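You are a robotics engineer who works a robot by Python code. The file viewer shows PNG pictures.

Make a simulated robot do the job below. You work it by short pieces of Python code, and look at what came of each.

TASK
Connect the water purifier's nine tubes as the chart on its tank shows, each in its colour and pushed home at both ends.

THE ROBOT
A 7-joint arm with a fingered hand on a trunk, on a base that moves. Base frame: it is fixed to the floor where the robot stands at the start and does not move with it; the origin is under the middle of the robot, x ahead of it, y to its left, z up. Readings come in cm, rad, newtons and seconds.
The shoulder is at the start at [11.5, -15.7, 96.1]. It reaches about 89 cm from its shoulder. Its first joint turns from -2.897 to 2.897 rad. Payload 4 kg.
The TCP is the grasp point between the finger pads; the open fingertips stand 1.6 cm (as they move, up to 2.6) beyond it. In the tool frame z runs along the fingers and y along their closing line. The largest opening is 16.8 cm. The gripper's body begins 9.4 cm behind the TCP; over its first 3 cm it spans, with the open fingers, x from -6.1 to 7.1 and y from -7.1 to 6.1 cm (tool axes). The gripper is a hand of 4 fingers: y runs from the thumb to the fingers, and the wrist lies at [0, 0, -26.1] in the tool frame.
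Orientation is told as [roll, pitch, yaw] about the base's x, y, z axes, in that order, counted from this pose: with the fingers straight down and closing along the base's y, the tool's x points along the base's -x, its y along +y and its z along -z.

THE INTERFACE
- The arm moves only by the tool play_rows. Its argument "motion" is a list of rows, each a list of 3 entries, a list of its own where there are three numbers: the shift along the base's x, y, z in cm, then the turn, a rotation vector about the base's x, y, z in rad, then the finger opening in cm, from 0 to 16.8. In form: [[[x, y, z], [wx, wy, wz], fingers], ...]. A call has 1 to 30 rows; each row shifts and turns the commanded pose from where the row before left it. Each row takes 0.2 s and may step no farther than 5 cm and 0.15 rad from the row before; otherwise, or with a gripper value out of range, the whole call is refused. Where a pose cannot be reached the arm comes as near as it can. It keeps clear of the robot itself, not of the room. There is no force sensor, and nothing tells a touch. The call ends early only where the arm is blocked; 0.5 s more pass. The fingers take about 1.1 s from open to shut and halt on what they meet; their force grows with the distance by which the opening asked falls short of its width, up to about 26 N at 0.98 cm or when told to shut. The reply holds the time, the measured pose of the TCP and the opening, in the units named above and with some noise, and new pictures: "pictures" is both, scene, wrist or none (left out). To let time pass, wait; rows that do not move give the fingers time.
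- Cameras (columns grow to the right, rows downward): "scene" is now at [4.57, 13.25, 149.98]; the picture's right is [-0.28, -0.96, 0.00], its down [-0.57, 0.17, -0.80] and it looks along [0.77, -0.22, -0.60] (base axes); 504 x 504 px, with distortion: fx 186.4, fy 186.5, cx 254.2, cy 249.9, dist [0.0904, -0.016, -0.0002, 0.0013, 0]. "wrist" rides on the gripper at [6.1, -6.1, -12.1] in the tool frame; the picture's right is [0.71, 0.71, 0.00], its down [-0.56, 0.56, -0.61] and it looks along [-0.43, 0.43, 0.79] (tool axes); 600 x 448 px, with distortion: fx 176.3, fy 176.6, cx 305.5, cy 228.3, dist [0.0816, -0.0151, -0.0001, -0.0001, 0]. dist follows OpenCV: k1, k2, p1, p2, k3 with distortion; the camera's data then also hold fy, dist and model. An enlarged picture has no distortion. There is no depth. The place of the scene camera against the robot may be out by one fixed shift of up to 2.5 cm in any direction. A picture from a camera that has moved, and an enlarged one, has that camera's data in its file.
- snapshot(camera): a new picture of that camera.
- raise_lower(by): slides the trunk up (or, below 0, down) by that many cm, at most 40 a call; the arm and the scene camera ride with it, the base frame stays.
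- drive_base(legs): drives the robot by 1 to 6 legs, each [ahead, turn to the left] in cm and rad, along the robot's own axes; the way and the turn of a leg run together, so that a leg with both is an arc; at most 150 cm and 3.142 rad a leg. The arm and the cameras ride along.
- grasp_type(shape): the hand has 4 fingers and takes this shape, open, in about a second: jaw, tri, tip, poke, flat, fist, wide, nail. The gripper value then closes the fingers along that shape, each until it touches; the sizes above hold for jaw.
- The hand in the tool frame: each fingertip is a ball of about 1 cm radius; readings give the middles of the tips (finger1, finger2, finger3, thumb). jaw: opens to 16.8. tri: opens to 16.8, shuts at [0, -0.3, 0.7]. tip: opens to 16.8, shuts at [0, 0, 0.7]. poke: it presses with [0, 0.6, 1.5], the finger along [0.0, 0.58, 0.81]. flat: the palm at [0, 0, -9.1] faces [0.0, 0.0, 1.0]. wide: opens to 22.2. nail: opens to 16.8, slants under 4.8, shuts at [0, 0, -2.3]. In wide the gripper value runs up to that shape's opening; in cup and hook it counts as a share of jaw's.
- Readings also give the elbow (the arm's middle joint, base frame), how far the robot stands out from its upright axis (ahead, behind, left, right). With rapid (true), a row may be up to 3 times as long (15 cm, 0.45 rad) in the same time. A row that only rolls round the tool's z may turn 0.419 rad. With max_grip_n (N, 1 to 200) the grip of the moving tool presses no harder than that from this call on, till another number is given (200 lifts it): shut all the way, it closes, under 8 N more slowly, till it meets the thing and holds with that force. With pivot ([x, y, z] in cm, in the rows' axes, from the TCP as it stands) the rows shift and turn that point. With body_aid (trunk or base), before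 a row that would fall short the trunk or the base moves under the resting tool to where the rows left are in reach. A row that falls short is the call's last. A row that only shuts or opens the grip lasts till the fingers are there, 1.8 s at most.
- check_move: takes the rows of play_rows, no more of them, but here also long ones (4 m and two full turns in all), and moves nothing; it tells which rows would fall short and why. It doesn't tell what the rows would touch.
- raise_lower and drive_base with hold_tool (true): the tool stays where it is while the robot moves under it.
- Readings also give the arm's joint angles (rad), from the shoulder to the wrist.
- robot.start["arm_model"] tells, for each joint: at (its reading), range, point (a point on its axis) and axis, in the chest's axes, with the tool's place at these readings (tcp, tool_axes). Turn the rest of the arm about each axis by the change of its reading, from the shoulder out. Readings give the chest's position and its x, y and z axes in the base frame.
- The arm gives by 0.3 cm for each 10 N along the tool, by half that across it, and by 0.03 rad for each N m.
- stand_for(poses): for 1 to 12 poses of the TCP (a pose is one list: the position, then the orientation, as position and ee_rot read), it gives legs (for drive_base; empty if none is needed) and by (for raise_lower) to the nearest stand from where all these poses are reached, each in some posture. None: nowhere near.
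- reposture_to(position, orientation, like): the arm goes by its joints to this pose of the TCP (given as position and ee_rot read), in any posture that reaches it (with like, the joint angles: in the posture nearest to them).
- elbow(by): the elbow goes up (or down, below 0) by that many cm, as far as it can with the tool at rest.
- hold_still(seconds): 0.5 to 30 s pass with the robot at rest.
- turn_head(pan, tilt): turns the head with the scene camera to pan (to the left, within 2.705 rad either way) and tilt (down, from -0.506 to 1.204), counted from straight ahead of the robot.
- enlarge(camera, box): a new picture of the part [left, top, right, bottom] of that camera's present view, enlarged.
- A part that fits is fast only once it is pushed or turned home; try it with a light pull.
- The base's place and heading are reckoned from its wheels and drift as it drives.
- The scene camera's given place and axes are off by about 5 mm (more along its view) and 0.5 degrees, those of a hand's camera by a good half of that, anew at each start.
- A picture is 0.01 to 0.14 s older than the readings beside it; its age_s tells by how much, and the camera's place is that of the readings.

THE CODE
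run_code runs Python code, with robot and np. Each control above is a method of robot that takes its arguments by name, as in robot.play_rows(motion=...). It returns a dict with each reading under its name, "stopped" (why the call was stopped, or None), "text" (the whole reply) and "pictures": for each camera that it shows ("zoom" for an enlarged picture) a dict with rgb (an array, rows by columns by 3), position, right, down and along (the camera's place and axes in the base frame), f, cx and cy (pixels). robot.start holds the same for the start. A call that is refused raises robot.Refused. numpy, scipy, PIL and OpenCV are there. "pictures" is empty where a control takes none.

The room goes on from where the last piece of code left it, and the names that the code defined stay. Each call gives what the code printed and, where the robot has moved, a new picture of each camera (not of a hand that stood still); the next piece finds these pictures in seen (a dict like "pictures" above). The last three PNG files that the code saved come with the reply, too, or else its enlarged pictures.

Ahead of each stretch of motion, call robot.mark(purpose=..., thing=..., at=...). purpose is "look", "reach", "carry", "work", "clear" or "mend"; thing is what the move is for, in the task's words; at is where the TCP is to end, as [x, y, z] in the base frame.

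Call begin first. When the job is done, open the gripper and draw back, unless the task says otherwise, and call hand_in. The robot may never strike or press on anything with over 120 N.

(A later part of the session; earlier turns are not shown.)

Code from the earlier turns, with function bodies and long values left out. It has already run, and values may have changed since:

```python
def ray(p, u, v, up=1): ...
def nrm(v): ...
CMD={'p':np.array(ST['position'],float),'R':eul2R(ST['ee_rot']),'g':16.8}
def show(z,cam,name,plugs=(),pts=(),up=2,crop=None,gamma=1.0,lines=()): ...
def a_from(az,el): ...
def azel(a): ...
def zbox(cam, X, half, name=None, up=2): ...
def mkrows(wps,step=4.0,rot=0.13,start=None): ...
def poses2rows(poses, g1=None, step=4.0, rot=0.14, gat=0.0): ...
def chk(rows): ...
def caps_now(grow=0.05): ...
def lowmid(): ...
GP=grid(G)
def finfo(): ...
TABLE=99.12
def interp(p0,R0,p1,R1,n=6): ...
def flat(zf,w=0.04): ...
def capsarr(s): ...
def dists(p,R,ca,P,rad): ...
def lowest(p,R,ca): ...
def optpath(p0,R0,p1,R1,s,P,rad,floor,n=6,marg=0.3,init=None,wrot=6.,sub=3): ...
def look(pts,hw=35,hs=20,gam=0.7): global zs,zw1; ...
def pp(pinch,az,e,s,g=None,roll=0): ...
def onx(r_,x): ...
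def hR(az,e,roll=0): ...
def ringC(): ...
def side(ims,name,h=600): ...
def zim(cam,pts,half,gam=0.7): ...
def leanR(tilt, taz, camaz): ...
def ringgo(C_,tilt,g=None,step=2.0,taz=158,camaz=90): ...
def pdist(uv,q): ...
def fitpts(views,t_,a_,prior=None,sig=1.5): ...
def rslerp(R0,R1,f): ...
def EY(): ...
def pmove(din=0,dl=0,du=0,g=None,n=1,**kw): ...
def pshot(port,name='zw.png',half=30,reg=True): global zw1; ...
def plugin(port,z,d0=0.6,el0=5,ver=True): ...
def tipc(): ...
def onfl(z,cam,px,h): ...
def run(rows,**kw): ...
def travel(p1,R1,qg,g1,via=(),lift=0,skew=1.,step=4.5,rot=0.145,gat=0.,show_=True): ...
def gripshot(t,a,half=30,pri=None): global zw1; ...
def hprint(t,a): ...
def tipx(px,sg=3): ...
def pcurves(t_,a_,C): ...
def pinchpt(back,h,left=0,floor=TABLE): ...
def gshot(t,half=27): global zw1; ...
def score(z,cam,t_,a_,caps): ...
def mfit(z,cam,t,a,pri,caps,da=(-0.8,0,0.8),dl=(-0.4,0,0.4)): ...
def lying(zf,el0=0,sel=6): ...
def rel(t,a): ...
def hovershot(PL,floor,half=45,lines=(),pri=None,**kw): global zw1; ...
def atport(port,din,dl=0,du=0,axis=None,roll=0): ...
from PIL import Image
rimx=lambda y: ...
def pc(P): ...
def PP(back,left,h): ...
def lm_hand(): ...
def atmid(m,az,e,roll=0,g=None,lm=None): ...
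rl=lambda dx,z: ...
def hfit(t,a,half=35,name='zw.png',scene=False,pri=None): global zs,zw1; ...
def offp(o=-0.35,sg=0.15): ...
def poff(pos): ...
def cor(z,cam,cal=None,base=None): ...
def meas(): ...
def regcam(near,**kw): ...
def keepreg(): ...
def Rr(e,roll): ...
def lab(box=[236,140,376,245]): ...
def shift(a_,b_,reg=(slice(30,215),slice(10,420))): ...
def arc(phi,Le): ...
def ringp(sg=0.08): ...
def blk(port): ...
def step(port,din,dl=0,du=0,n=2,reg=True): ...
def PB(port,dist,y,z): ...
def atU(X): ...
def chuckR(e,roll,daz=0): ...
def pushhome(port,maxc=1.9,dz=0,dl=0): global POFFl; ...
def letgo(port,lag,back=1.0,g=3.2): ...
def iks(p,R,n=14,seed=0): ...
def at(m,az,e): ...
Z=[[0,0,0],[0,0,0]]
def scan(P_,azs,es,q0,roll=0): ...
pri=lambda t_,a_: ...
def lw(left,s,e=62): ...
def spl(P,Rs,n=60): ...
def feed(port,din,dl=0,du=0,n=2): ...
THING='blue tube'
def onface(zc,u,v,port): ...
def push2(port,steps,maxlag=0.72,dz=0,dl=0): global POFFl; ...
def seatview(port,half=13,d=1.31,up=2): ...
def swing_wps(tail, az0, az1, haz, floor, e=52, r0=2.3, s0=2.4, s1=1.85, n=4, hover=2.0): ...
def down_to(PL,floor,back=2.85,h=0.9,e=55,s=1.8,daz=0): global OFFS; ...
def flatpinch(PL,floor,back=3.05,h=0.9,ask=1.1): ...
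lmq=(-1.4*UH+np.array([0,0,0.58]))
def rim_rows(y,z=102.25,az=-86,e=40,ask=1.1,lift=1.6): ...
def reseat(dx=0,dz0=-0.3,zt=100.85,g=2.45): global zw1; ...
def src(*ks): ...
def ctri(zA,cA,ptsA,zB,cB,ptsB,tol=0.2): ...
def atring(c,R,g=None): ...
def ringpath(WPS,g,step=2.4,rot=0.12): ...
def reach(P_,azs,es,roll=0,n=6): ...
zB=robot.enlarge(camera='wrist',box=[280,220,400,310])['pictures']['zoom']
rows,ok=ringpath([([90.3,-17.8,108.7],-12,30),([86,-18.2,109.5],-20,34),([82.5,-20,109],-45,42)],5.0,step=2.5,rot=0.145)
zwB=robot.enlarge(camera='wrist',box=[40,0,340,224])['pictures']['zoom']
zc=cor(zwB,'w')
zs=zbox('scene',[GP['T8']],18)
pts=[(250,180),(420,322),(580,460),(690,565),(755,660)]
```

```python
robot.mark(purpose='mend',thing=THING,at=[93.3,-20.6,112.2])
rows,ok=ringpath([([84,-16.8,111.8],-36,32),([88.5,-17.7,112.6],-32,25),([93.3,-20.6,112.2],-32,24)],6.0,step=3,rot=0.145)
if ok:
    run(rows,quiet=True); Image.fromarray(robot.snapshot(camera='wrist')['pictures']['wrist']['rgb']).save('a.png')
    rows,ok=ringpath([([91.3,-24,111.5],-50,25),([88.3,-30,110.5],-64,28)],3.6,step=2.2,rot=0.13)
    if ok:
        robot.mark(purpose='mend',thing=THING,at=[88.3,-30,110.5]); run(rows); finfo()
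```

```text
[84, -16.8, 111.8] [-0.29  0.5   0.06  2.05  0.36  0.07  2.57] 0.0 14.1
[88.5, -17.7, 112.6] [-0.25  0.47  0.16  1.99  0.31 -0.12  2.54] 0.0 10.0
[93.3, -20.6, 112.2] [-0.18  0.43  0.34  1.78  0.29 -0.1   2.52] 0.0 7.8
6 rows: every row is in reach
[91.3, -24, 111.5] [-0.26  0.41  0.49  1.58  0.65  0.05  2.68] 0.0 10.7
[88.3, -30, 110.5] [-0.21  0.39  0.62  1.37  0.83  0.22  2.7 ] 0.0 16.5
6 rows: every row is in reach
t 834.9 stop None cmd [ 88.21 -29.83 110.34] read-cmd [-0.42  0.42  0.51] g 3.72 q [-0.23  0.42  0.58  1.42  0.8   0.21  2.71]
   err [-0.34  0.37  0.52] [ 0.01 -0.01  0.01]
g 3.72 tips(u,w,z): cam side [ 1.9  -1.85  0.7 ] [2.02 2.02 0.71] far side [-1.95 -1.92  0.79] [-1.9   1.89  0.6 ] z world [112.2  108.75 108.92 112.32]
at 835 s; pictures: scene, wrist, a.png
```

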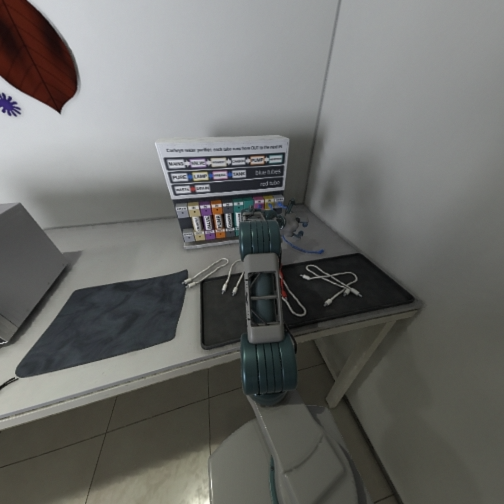

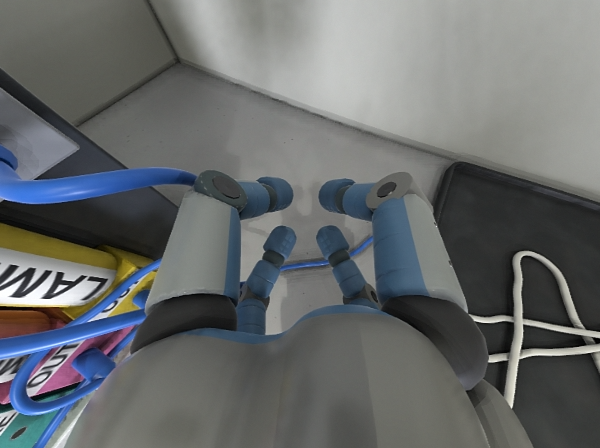

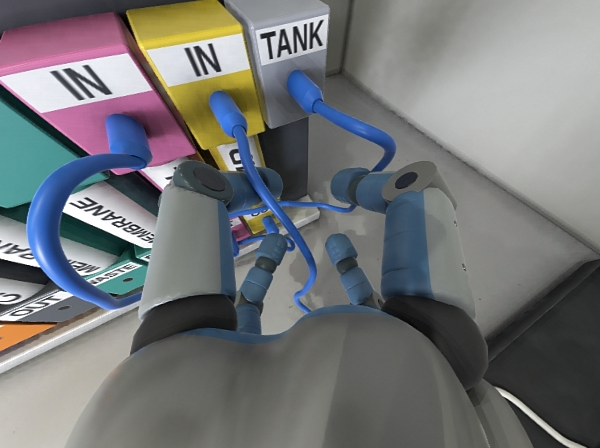

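```python
zs=zbox('scene',[[82,-35,99.8]],22); show(zs,'s','zs.png',gamma=0.7)
```

```text
at 835 s; pictures: zs.png
```

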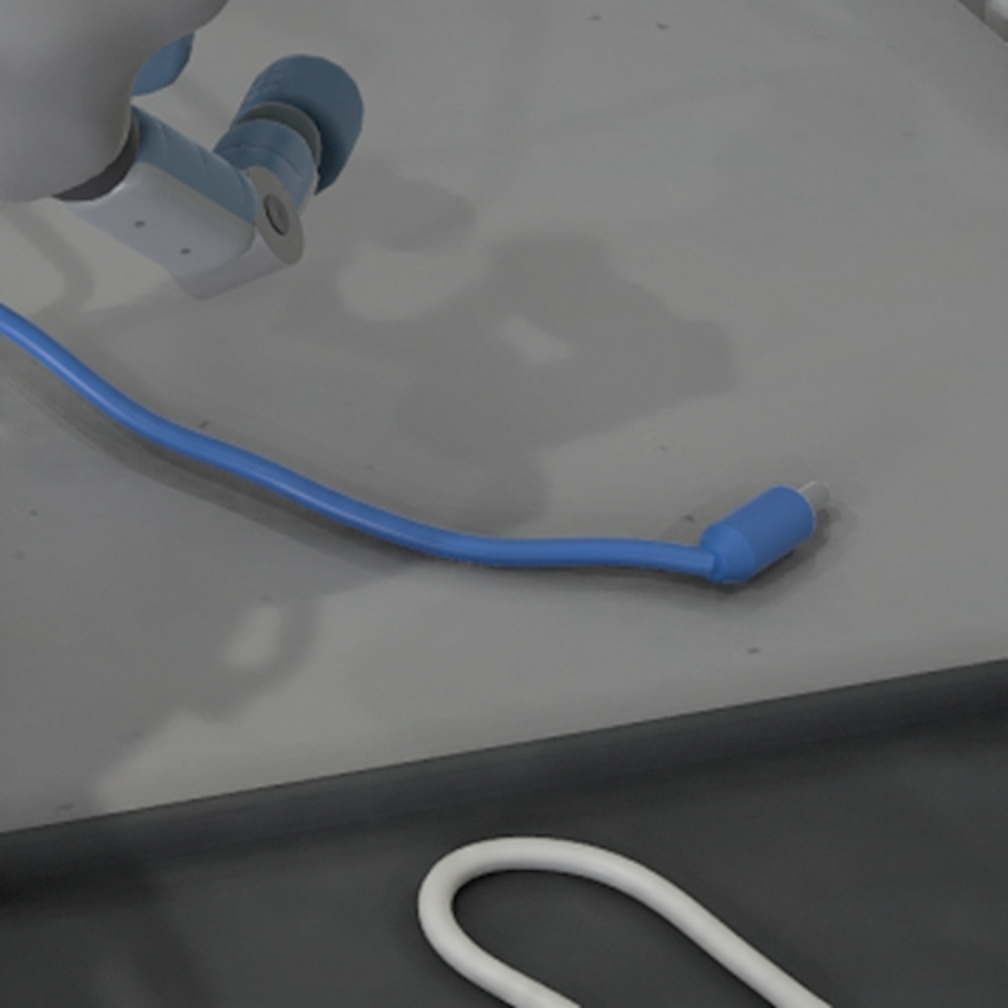

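```python
T=onfl(zs,'s',[(818,490),(718,562)],99.82); a=nrm(T[0]-T[1]); t=T[1]+a*4.05; print(T,np.degrees(azel(a)))
t,a=mfit(zs,'s',t,a,lying(TABLE),[]); PL=(t,a); show(zs,'s','zs.png',[PL],gamma=0.7)
az=np.degrees(azel(a))[0]
import dis
dis.dis(down_to)
```

```text
[[ 81.1  -41.68  99.82]
 [ 79.4  -38.2   99.82]] [-64.03   0.  ]
fit tip [ 81.03 -41.7   99.75] az,el [-65.5  -2.2] n [69] med 0.48 sd [0.07 0.07 0.06] [0.56 0.7 ] {}
score 41.2
  3           RESUME                   0

  5           LOAD_FAST                0 (PL)
              UNPACK_SEQUENCE          2
              STORE_FAST_STORE_FAST  120 (t, a)
              LOAD_GLOBAL              1 (nrm + NULL)
              LOAD_FAST                8 (a)
              BUILD_LIST               0
              LOAD_CONST               1 ((1, 1, 0))
              LIST_EXTEND              1
              BINARY_OP                5 (*)
              CALL                     1
              STORE_FAST               9 (ah)
              LOAD_GLOBAL              2 (np)
              LOAD_ATTR                5 (degrees + NULL|self)
              LOAD_GLOBAL              2 (np)
              LOAD_ATTR                7 (arctan2 + NULL|self)
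              LOAD_FAST                8 (a)
              LOAD_CONST               2 (1)
              BINARY_SUBSCR
              LOAD_FAST                8 (a)
              LOAD_CONST               3 (0)
              BINARY_SUBSCR
              CALL                     2
              CALL                     1
              LOAD_FAST                6 (daz)
              BINARY_OP                0 (+)
              STORE_FAST              10 (az)
              LOAD_GLOBAL              9 (meas + NULL)
              CALL                     0
              LOAD_CONST               3 (0)
              BINARY_SUBSCR
              LOAD_GLOBAL             10 (CMD)
              LOAD_CONST               4 ('p')
              BINARY_SUBSCR
              BINARY_OP               10 (-)
              STORE_GLOBAL             6 (OFFS)

  6           LOAD_FAST_LOAD_FAST    121 (t, ah)
              LOAD_FAST                2 (back)
              BINARY_OP                5 (*)
              BINARY_OP               10 (-)
              STORE_FAST_LOAD_FAST   177 (m, floor)
              LOAD_FAST                3 (h)
              BINARY_OP                0 (+)
              LOAD_FAST               11 (m)
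              LOAD_CONST               5 (2)
              STORE_SUBSCR
              LOAD_GLOBAL             15 (pp + NULL)
              LOAD_FAST_LOAD_FAST    186 (m, az)
              LOAD_FAST_LOAD_FAST     69 (e, s)
              LOAD_CONST               6 (3.15)
              CALL                     5
              RETURN_VALUE
at 835 s; pictures: zs.png
```

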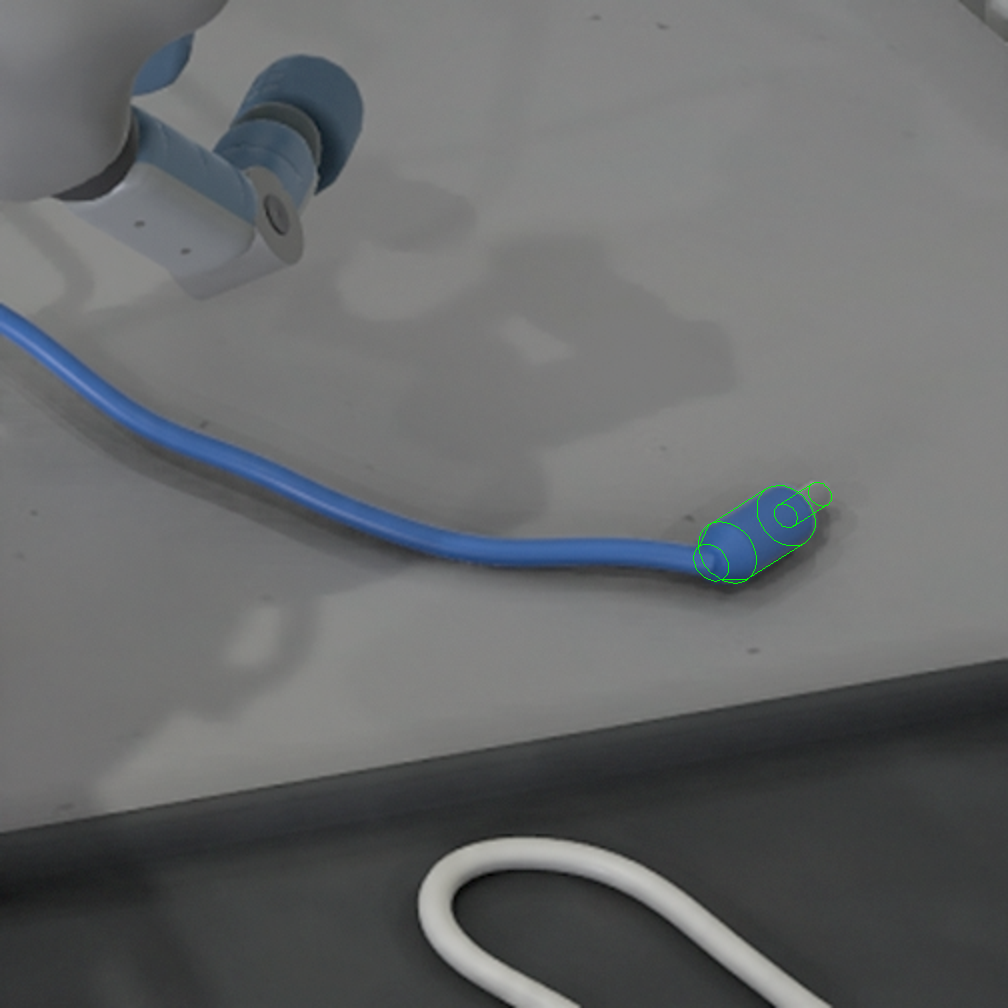

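```python
w=down_to(PL,TABLE,back=3.2,h=3.0,e=42)
robot.mark(purpose='reach',thing=THING,at=w[0].tolist())
P=[CMD['p'].copy(),(CMD['p']+w[0])/2+[-0.8,0,0.8],w[0]]
rows=poses2rows(spl(P,[CMD['R'],rslerp(CMD['R'],w[1],0.6),w[1]]),3.15,step=3.0)
r=chk(rows)
if 'every row' in r['text']:
    run(rows); PL=hovershot(PL,TABLE,half=40); finfo()
```

```text
5 rows: every row is in reach
t 836.5 stop None cmd [ 80.34 -39.82 103.37] read-cmd [-0.12  0.27  0.49] g 3.26 q [-0.04  0.55  0.51  1.57  0.47  0.29  2.67]
   err [-0.29  0.24  0.48] [ 0.   -0.    0.01]
fit tip [ 81.1  -41.64  99.81] az,el [-67.3  -0.4] n [58] med 0.34 sd [0.01 0.02 0.06] [0.28 1.21] {}
score 33.4
back,left,up [ 3.03 -0.19  2.25]
g 3.26 tips(u,w,z): cam side [ 1.7  -1.84  0.64] [1.8  1.78 0.59] far side [-1.82 -1.72  0.73] [-1.76  1.73  0.58] z world [104.67 102.   102.16 104.79]
at 837 s; pictures: scene, wrist, zw.png
```

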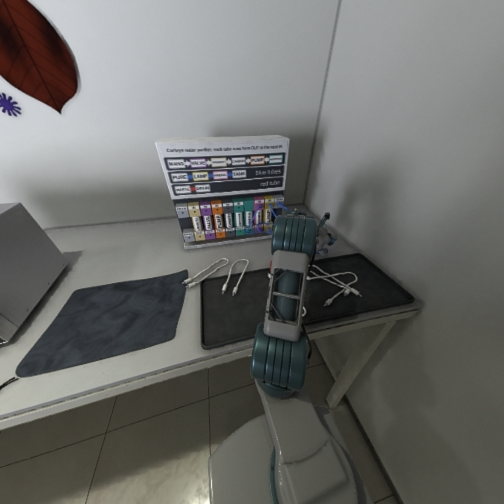

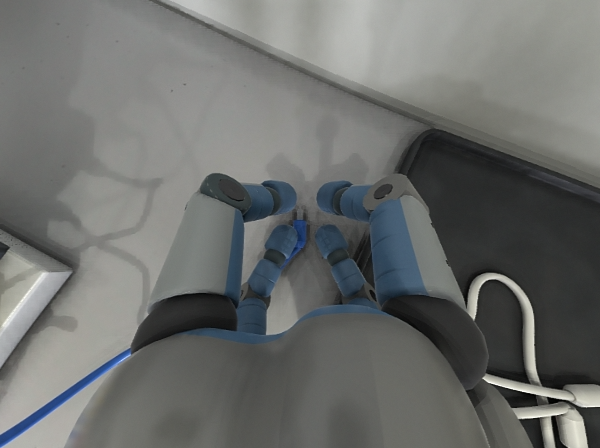

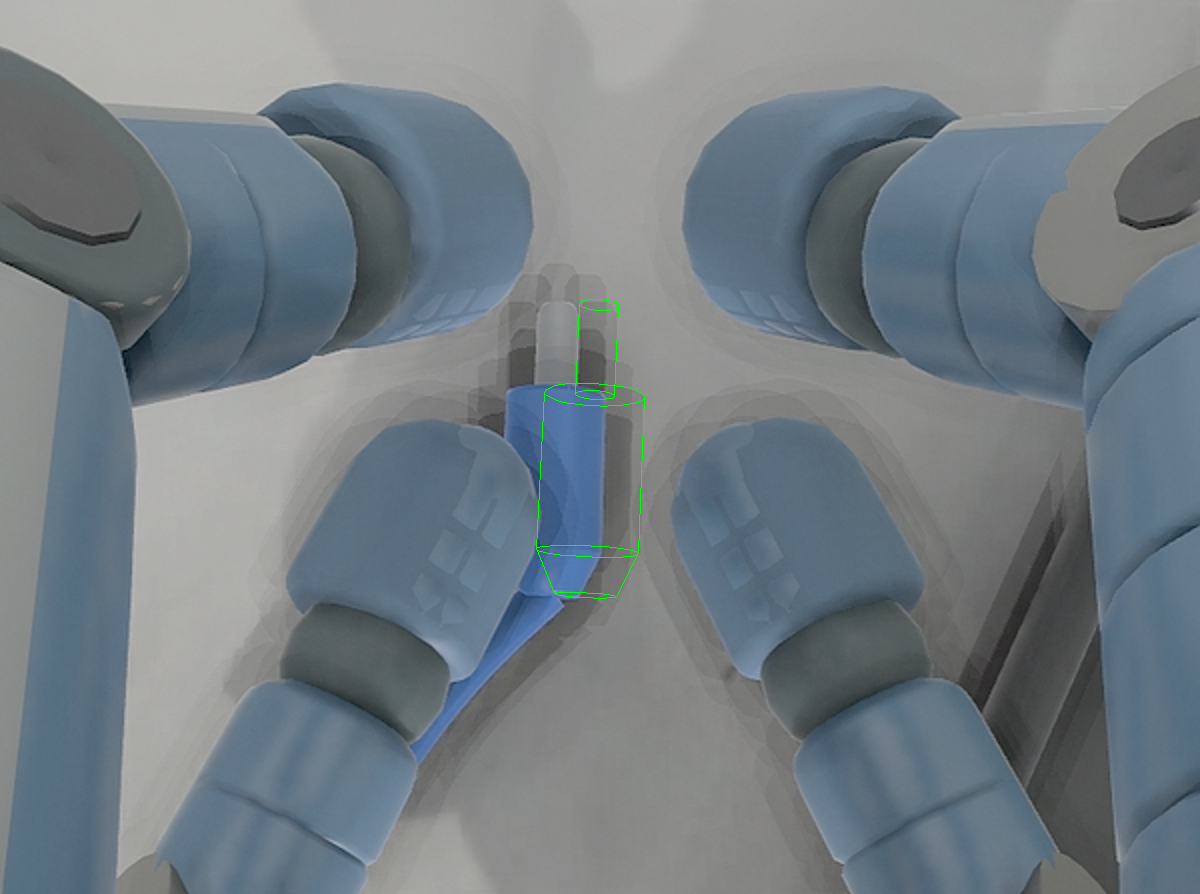

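```python
t,a=PL; l=nrm(np.cross([0,0,1],a))
PL=hovershot((t+l*0.57,a),TABLE,half=40,da=(-0.15,0,0.15),dl=(-0.1,0,0.1))
import io,contextlib
def sdis(f):
    b=io.StringIO(); dis.dis(f,file=b); out=[]
    for ln in b.getvalue().split('\n'):
        if '(' in ln: out.append(ln[ln.index('(')+1:ln.rindex(')')].replace(' + NULL|self','').replace(' + NULL',''))
        elif 'CALL' in ln: out.append('<call>')
    print(' '.join(out))
sdis(flatpinch); print(); sdis(rim_rows); print(); sdis(reseat)
```

```text
fit tip [ 81.62 -41.39  99.85] az,el [-66.3  -0.6] n [62] med 0.37 sd [0.01 0.02 0.07] [0.25 0.87] {}
score 50.4
back,left,up [ 3.03 -0.71  2.2 ]
PL t, a nrm a (1, 1, 0) * <call> ah, t ah, back * - m, floor h + m 2 m lowmid <call> - d CMD 'g' g run d (1, 1, 0.4) * tolist <call> (0, 0, 0) g 0 0 d 2 0.4 * (0, 0, 0) g 0 0 d 2 0.2 * (0, 0, 0) g Z g + 8 True ('max_grip_n', 'quiet') <call> print 'down' lowmid <call> rel t, a <call> meas <call> 0 CMD 'p' - round 2 <call> <call> run Z 2.6 + (0, 0, -0.14) (0, 0, 0) 2.6 8 True ('max_grip_n', 'quiet') <call> print 'touch' lowmid <call> rel t, a <call> meas <call> 0 CMD 'p' - round 2 <call> <call> run Z ask + Z ask + 8 ('max_grip_n',) <call> finfo <call> print 'pinch' lowmid <call> rel t, a <call> <call> gshot lowmid <call> 35 <call>

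atmid rimx y <call> 0.28 + y, z az, e lmq ('lm',) <call> p_, R_ _ CMD 'p' 0 0 lift + up max up 2 p_ 2 <call> 0.6 + top up, p_ + 2 / mid, top mid 2 CMD 'g' CMD_g, ask CMD 'g' mkrows up None ask 0.8 mid rslerp CMD 'R' R_ 0.5 <call> ask 2.5 p_, R_ ask 2.0 <call> rr, CMD_g CMD 'g' rr, p_

run dx 0 dz0 (0, 0, 0) CMD 'g' 8 True ('max_grip_n', 'quiet') <call> run Z g + 2 True ('max_grip_n', 'quiet') <call> zt lowmid <call> 2 - dz run 0 0 dz 3 / (0, 0, 0) g 3 * Z g + + 2 ('max_grip_n',) <call> finfo <call> print lowmid <call> <call> zbox 'wrist' lowmid <call> 38 <call> zw1 show zw1 'w' 'zw.png' 0.5 ('gamma',) <call>
at 837 s; pictures: zw.png
```

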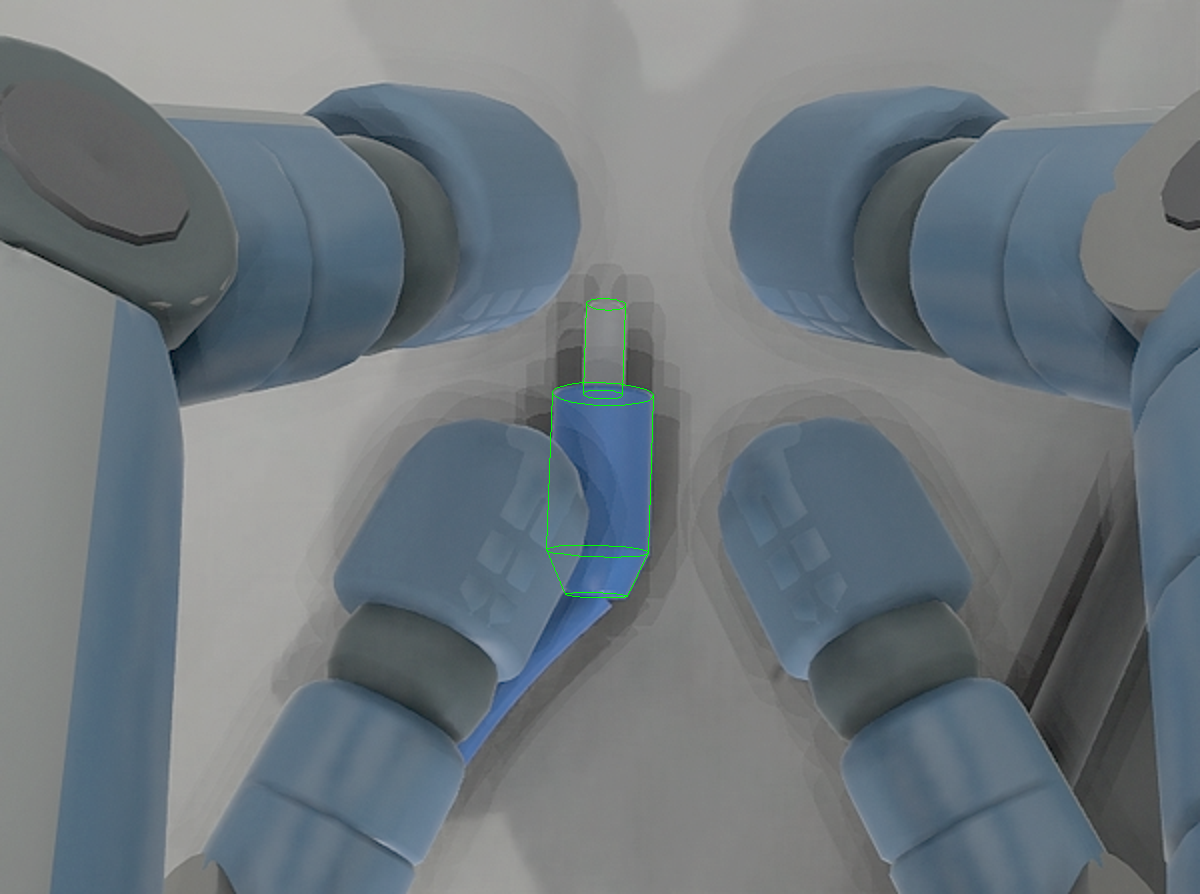

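```python
def lower_to(PL,floor,back=2.9,h=0.93):
    t,a=PL; ah=nrm(a*[1,1,0]); m=t-ah*back; m[2]=floor+h; d=m-lowmid(); g=CMD['g']
    run([[(d*[1,1,0.2]).tolist(),[0,0,0],g],[[0,0,d[2]*0.35],[0,0,0],g],[[0,0,d[2]*0.3],[0,0,0],g],[[0,0,d[2]*0.15],[0,0,0],g]],max_grip_n=8,quiet=True)
    print('down',lowmid(),rel(t,a),(meas()[0]-CMD['p']).round(2))
RIML=[np.array([[rimx(y)+0.24,y,100.75] for y in np.linspace(-50,-20,12)])]
z_=zbox('wrist',[[74,-38,100.7]],70); show(z_,'w','a.png',gamma=0.5,lines=RIML)
lower_to(PL,TABLE); PL2=hovershot(PL,TABLE,half=35,da=(0,),dl=(-0.1,0,0.1)); finfo()
```

```text
down [ 80.5  -38.58 100.39] [3.04 0.1  0.51] [-0.23  0.35  0.77]
fit tip [ 81.81 -41.27  99.88] az,el [-66.2  -0.5] n [70] med 0.41 sd [0.01 0.01 0.05] [0.18 0.69] {}
score 59.6
back,left,up [ 3.   -0.11  0.48]
g 3.23 tips(u,w,z): cam side [ 1.7  -1.84  0.64] [1.8  1.78 0.59] far side [-1.81 -1.7   0.6 ] [-1.76  1.73  0.58] z world [102.93 100.36 100.42 103.04]
at 838 s; pictures: scene, wrist, a.png, zw.png
```

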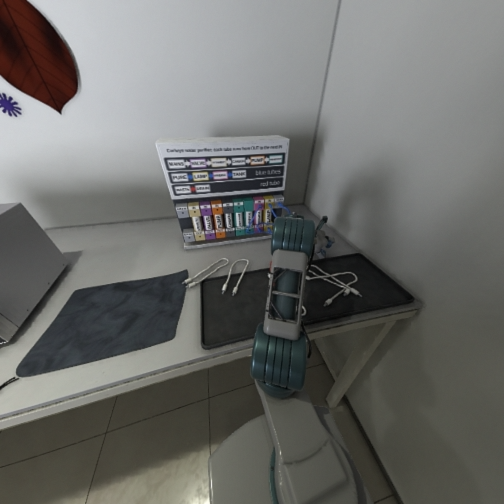

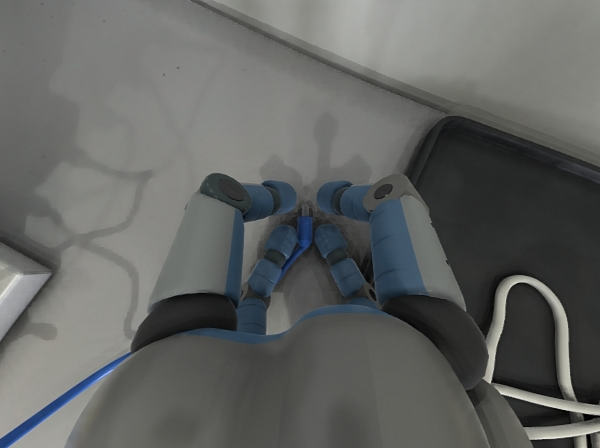

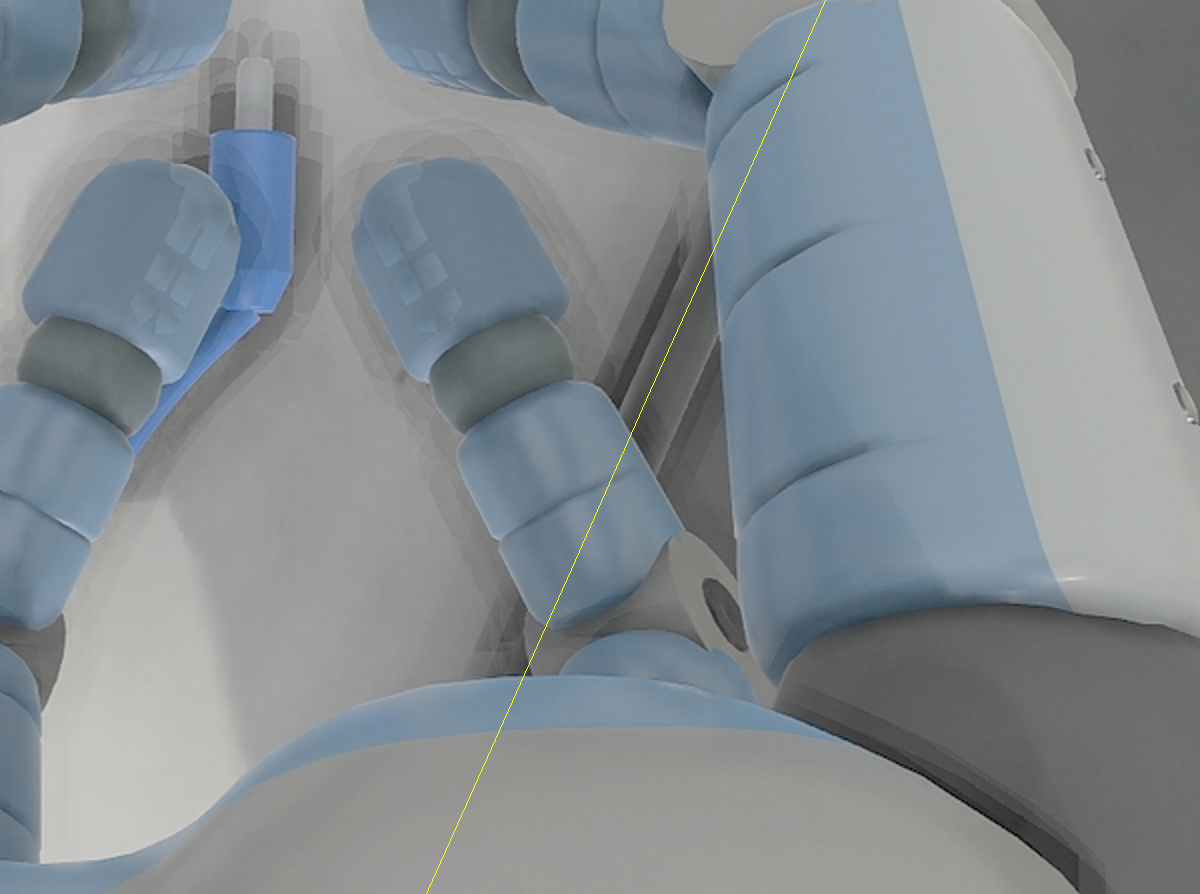

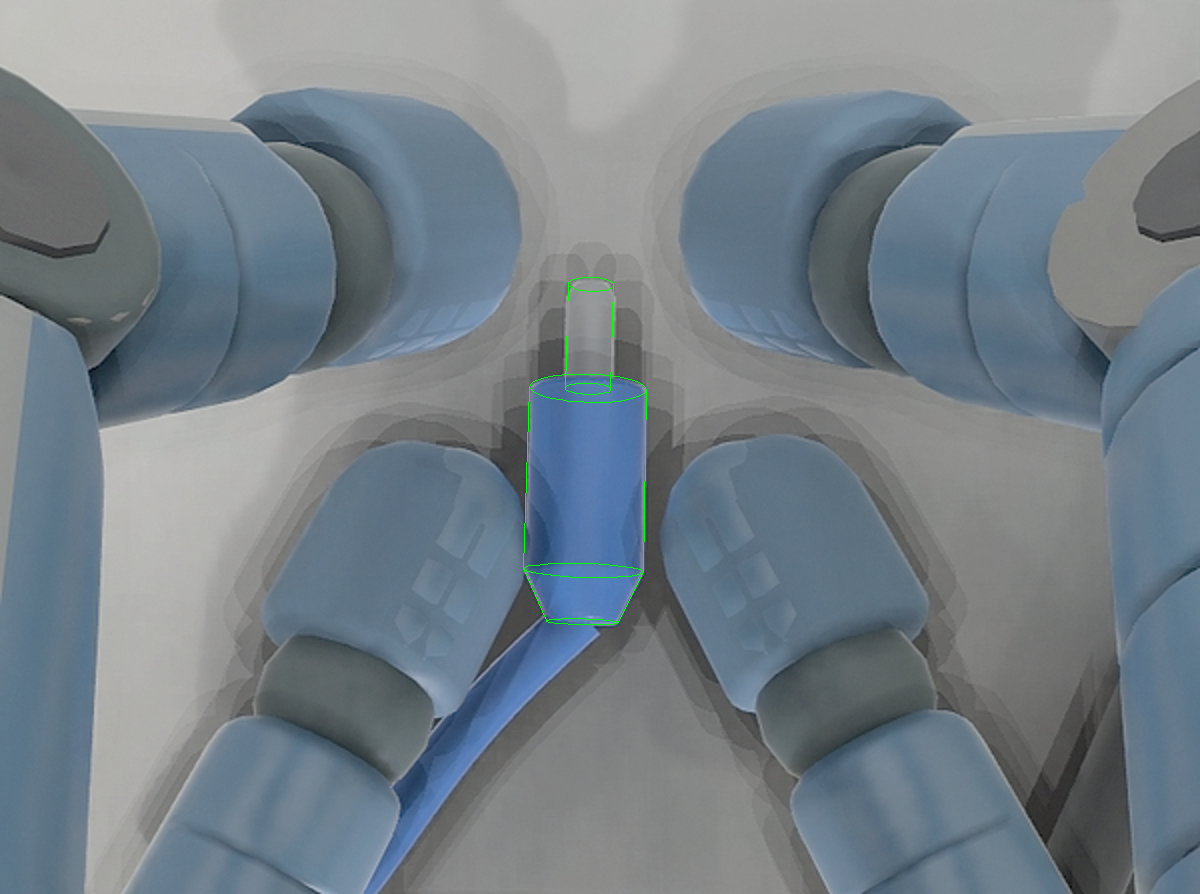

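```python
PL=PL2; t,a=PL; OFFS=np.array([-0.25,0.3,0.48]); ah=nrm(a*[1,1,0]); m=t-ah*2.9; m[2]=100.12
az=np.degrees(azel(a))[0]
w=atmid(m,az,47,g=3.15)
run(mkrows([w],rot=0.05)); print(lowmid(),rel(t,a))
PL2=hovershot(PL,TABLE,half=35,da=(0,),dl=(-0.1,0,0.1)); finfo()
```

```text
t 838.5 stop None cmd [ 81.24 -39.75 101.29] read-cmd [-0.31  0.35  0.53] g 3.28 q [-0.01  0.51  0.58  1.48  0.46  0.41  2.68]
   err [-0.19  0.26  0.47] [ 0.   -0.01  0.01]
[ 80.65 -38.65 100.15] [ 2.87 -0.    0.24]
fit tip [ 81.78 -41.45  99.87] az,el [-66.2  -0.7] n [72] med 0.33 sd [0.01 0.01 0.05] [0.17 0.68] {}
score 62.0
back,left,up [3.02 0.09 0.25]
g 3.28 tips(u,w,z): cam side [ 1.7  -1.84  0.64] [1.8  1.78 0.59] far side [-1.8  -1.77  0.5 ] [-1.76  1.73  0.58] z world [102.43 100.16 100.14 102.56]
at 838 s; pictures: scene, wrist, zw.png
```

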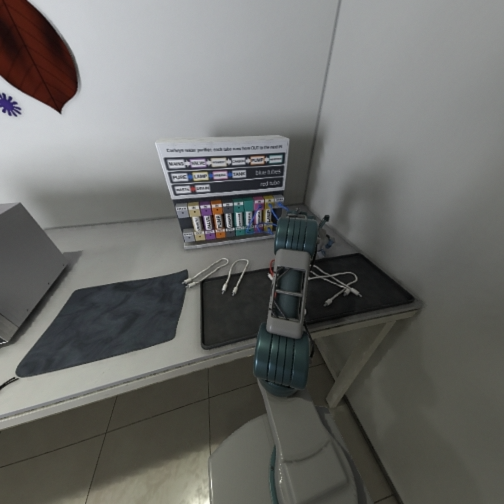

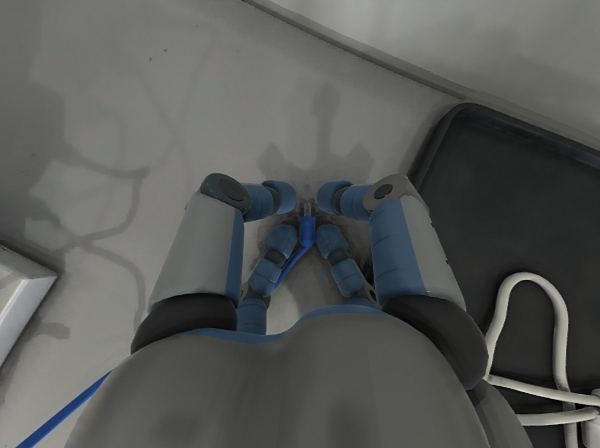

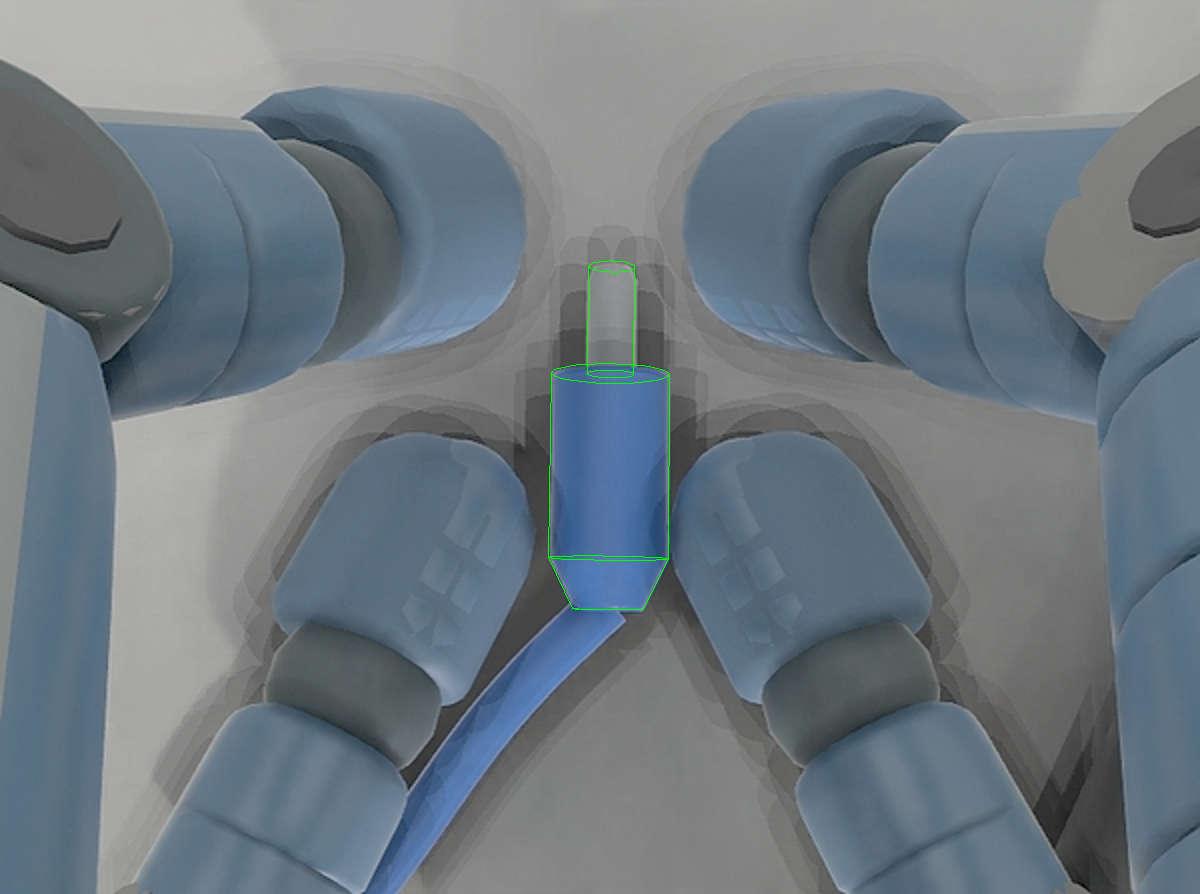

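```python
print(lmq)
t,a=PL2; ah=nrm(a*[1,1,0]); l=np.cross([0,0,1],ah)
run([[(ah*0.17-l*0.05+[0,0,-0.1]).tolist(),[0,0,0],3.15]],max_grip_n=8,quiet=True)
run([Z+[2.6],[[0,0,-0.16],[0,0,0],2.6]],max_grip_n=8); finfo(); print(lowmid(),rel(t,a))
gshot(lowmid(),35)
```

```text
[-0.99  0.99  0.58]
t 840.5 stop None cmd [ 81.26 -39.93 101.03] read-cmd [-0.24  0.36  0.71] g 2.44 q [-0.    0.51  0.59  1.48  0.46  0.4   2.68]
   err [-0.21  0.31  0.48] [ 0.   -0.01  0.01]
g 2.44 tips(u,w,z): cam side [ 1.47 -1.48  0.6 ] [1.51 1.56 0.76] far side [-1.5 -1.5  0.6] [-1.53  1.49  0.71] z world [102.06 100.03  99.96 102.  ]
[ 80.79 -39.01 100.  ] [2.64 0.07 0.1 ]
at 841 s; pictures: scene, wrist, zw.png
```

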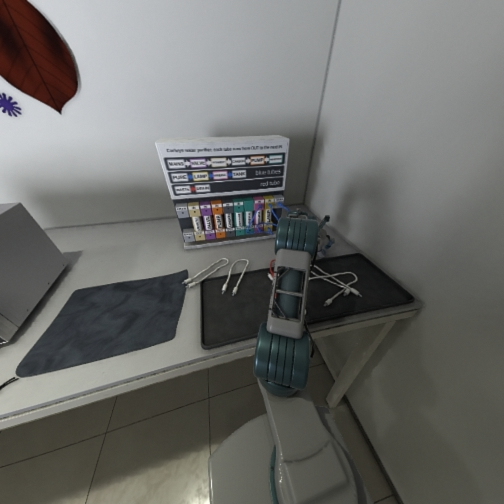

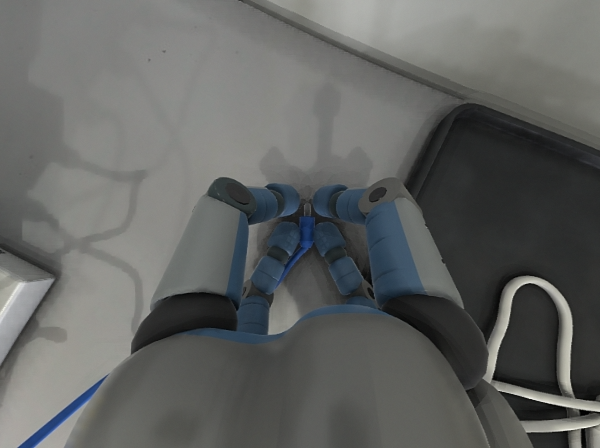

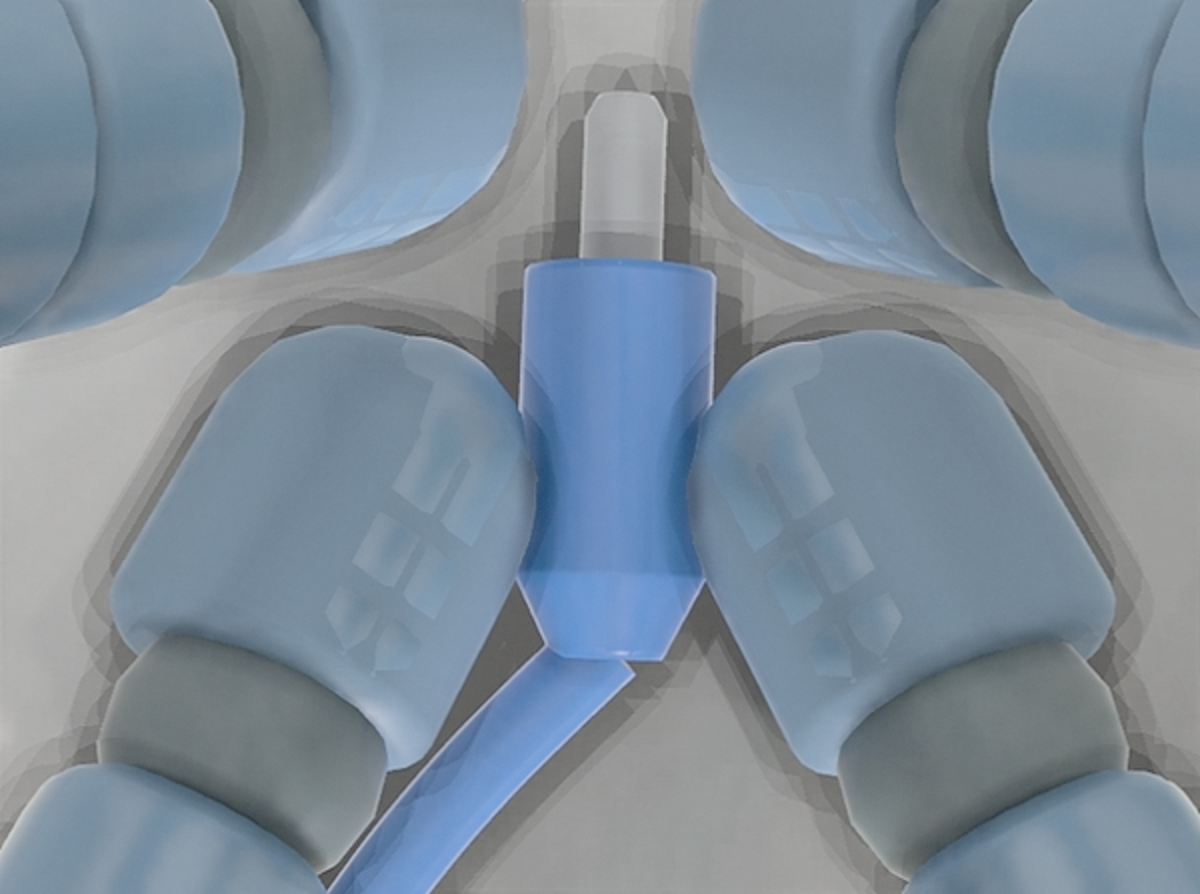

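```python
OFFS=np.array([-0.22,0.3,0.48])
rr,p_=rim_rows(-34,e=44,ask=1.3)
rows=[Z+[1.3],Z+[1.3]]+rr
r=chk(rows)
if 'every row' in r['text']:
    robot.mark(purpose='carry',thing=THING,at=p_.tolist()); run(rows,max_grip_n=8); finfo(); print(lowmid())
    zw1=zbox('wrist',[lowmid()],38); show(zw1,'w','zw.png',gamma=0.5,lines=RIML)
```

```text
9 rows: every row is in reach
t 843.2 stop None cmd [ 74.39 -34.85 103.18] read-cmd [-0.41  0.34  0.55] g 2.06 q [-0.18  0.54  0.51  1.58  0.82  0.47  2.9 ]
   err [-0.22  0.33  0.41] [ 0.   -0.01  0.01]
g 2.06 tips(u,w,z): cam side [ 0.62 -0.66  0.27] [0.93 0.88 0.36] far side [-1.28 -1.36  0.58] [-1.27  1.29  0.57] z world [103.84 102.25 102.29 104.01]
[ 74.13 -34.05 102.27]
at 844 s; pictures: scene, wrist, zw.png
```

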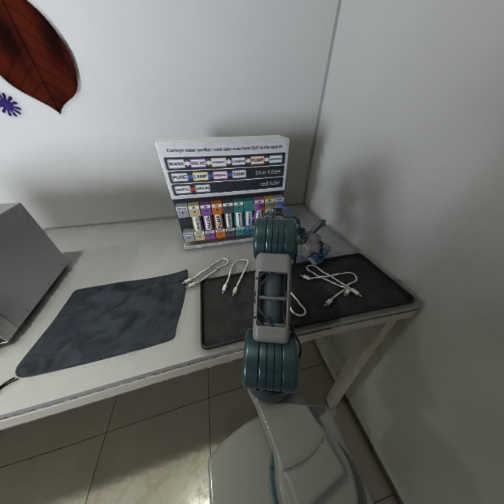

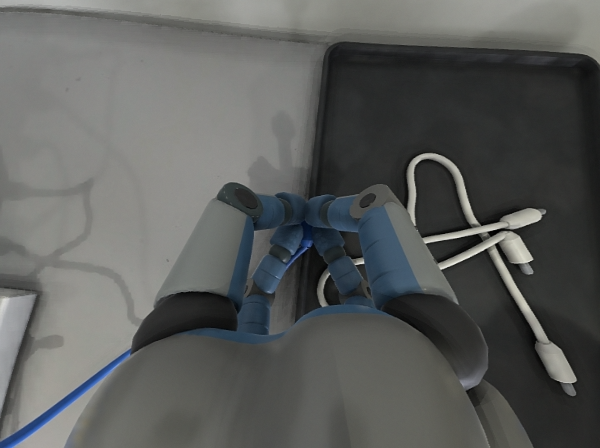

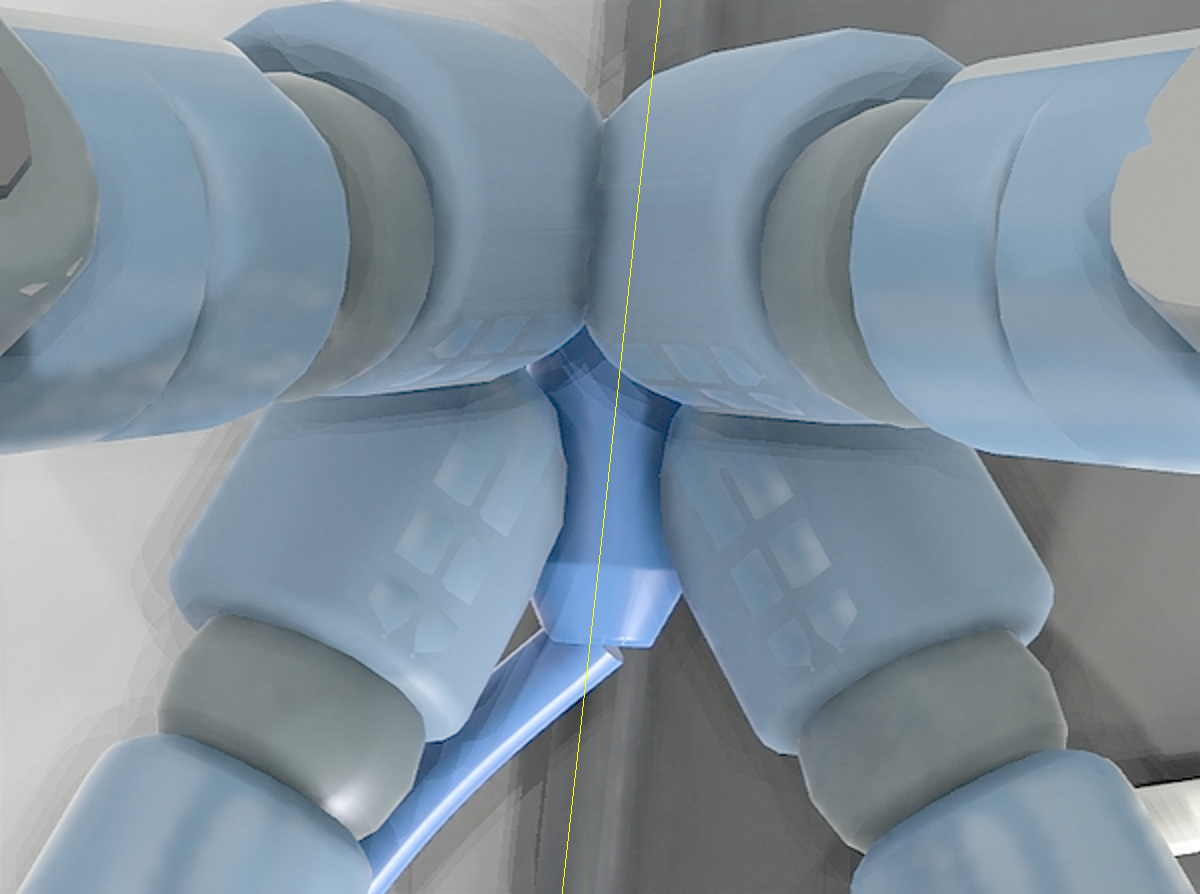

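```python
robot.mark(purpose='reach',thing=THING,at=(CMD['p']+[0,0,-1.4]).tolist())
reseat(dx=0,dz0=-0.35,zt=100.8,g=2.9)
```

```text
t 846.6 stop None cmd [ 74.39 -34.85 102.08] read-cmd [-0.23  0.33  0.29] g 2.94 q [-0.18  0.55  0.53  1.6   0.8   0.44  2.93]
   err [-0.32  0.44  0.3 ] [ 0.   -0.01  0.01]
g 2.94 tips(u,w,z): cam side [ 1.63 -1.61  0.64] [1.7  1.7  0.53] far side [-1.73 -1.72  0.68] [-1.71  1.7   0.7 ] z world [103.1  100.66 100.68 103.25]
[ 74.01 -33.72 100.67]
at 847 s; pictures: scene, wrist, zw.png
```

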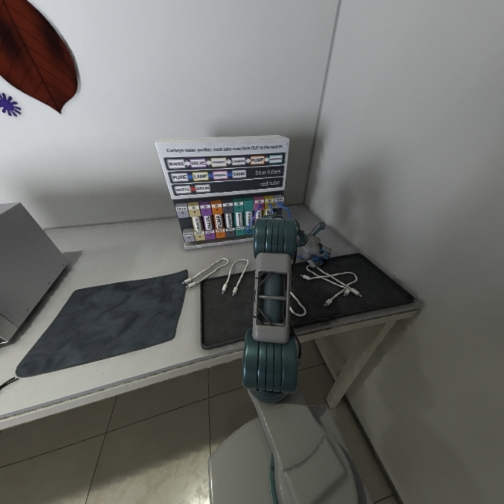

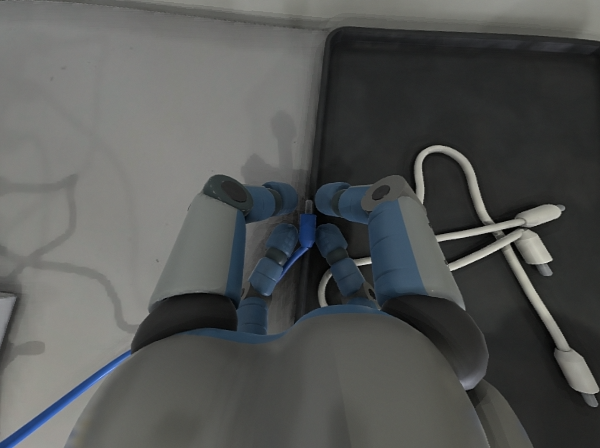

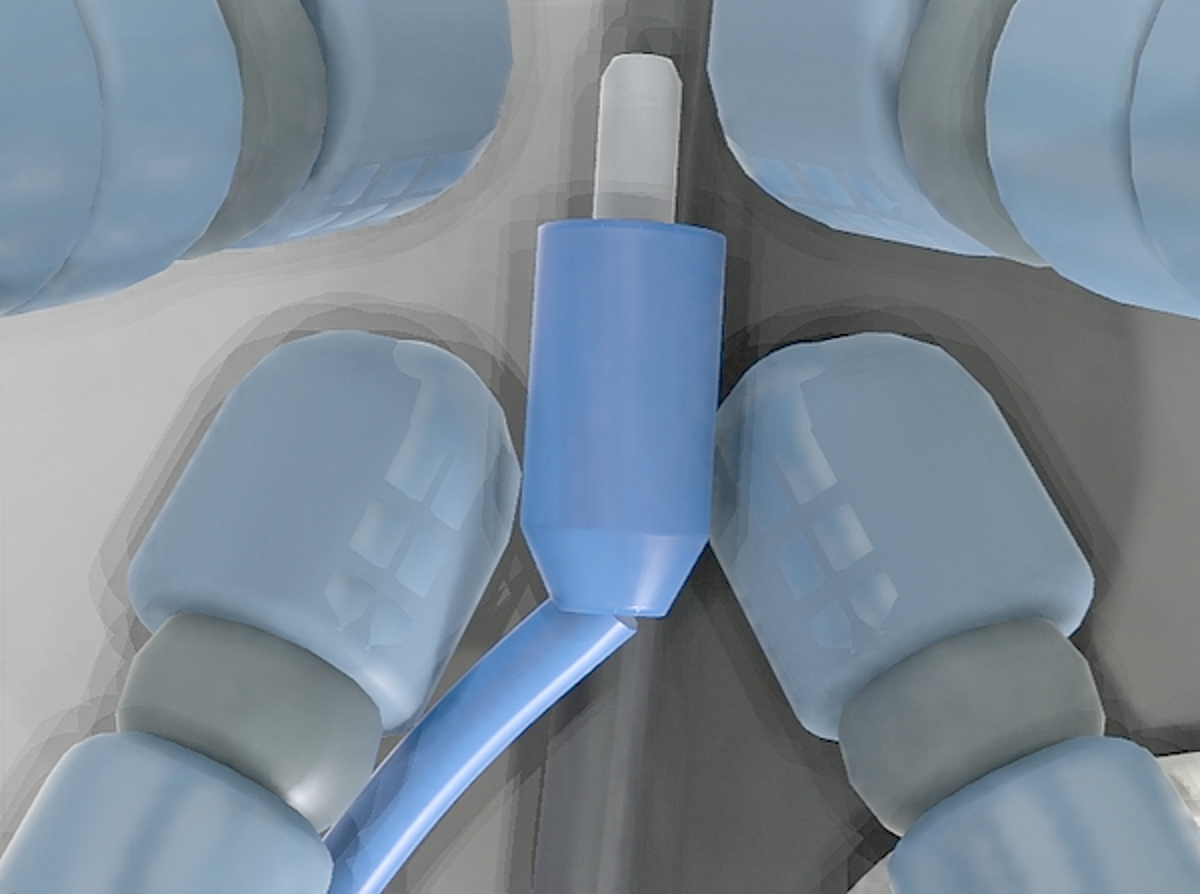

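```python
m=lowmid(); a=a_from(np.radians(-88),0); t=m+a*3.05+[0,0,0.75]
t,a=mfit(zw1,'w',t,a,lambda t_,a_:[((t_-a_*2.4)[2]-101.47)/0.08,a_[2]/0.08],caps_now(0.05),da=(-0.2,0,0.2),dl=(-0.15,0,0.15)); print(rel(t,a)); PL=(t,a)
OFFS=meas()[0]-CMD['p']; ah=nrm(a*[1,1,0]); m=t-ah*3.35; m[2]=100.78
w=atmid(m,-86,36,g=2.9)
run(mkrows([w],rot=0.07),quiet=True); print(lowmid(),rel(t,a))
run([Z+[2.1]],max_grip_n=3,quiet=True); finfo()
gshot(lowmid()+[0,0,0.5],35)
```

```text
fit tip [ 73.96 -36.54 101.85] az,el [-88.9   4. ] n [77] med 0.48 sd [0.01 0.01 0.03] [0.14 0.46] {}
score 65.4
[ 2.89  0.1  -0.98]
[ 73.93 -33.31 100.68] [ 3.3   0.05 -0.95]
g 2.49 tips(u,w,z): cam side [ 1.19 -1.24  0.48] [1.32 1.32 0.48] far side [-1.4  -1.46  0.61] [-1.32  1.31  0.6 ] z world [103.13 100.97 101.05 103.25]
at 850 s; pictures: scene, wrist, zw.png
```

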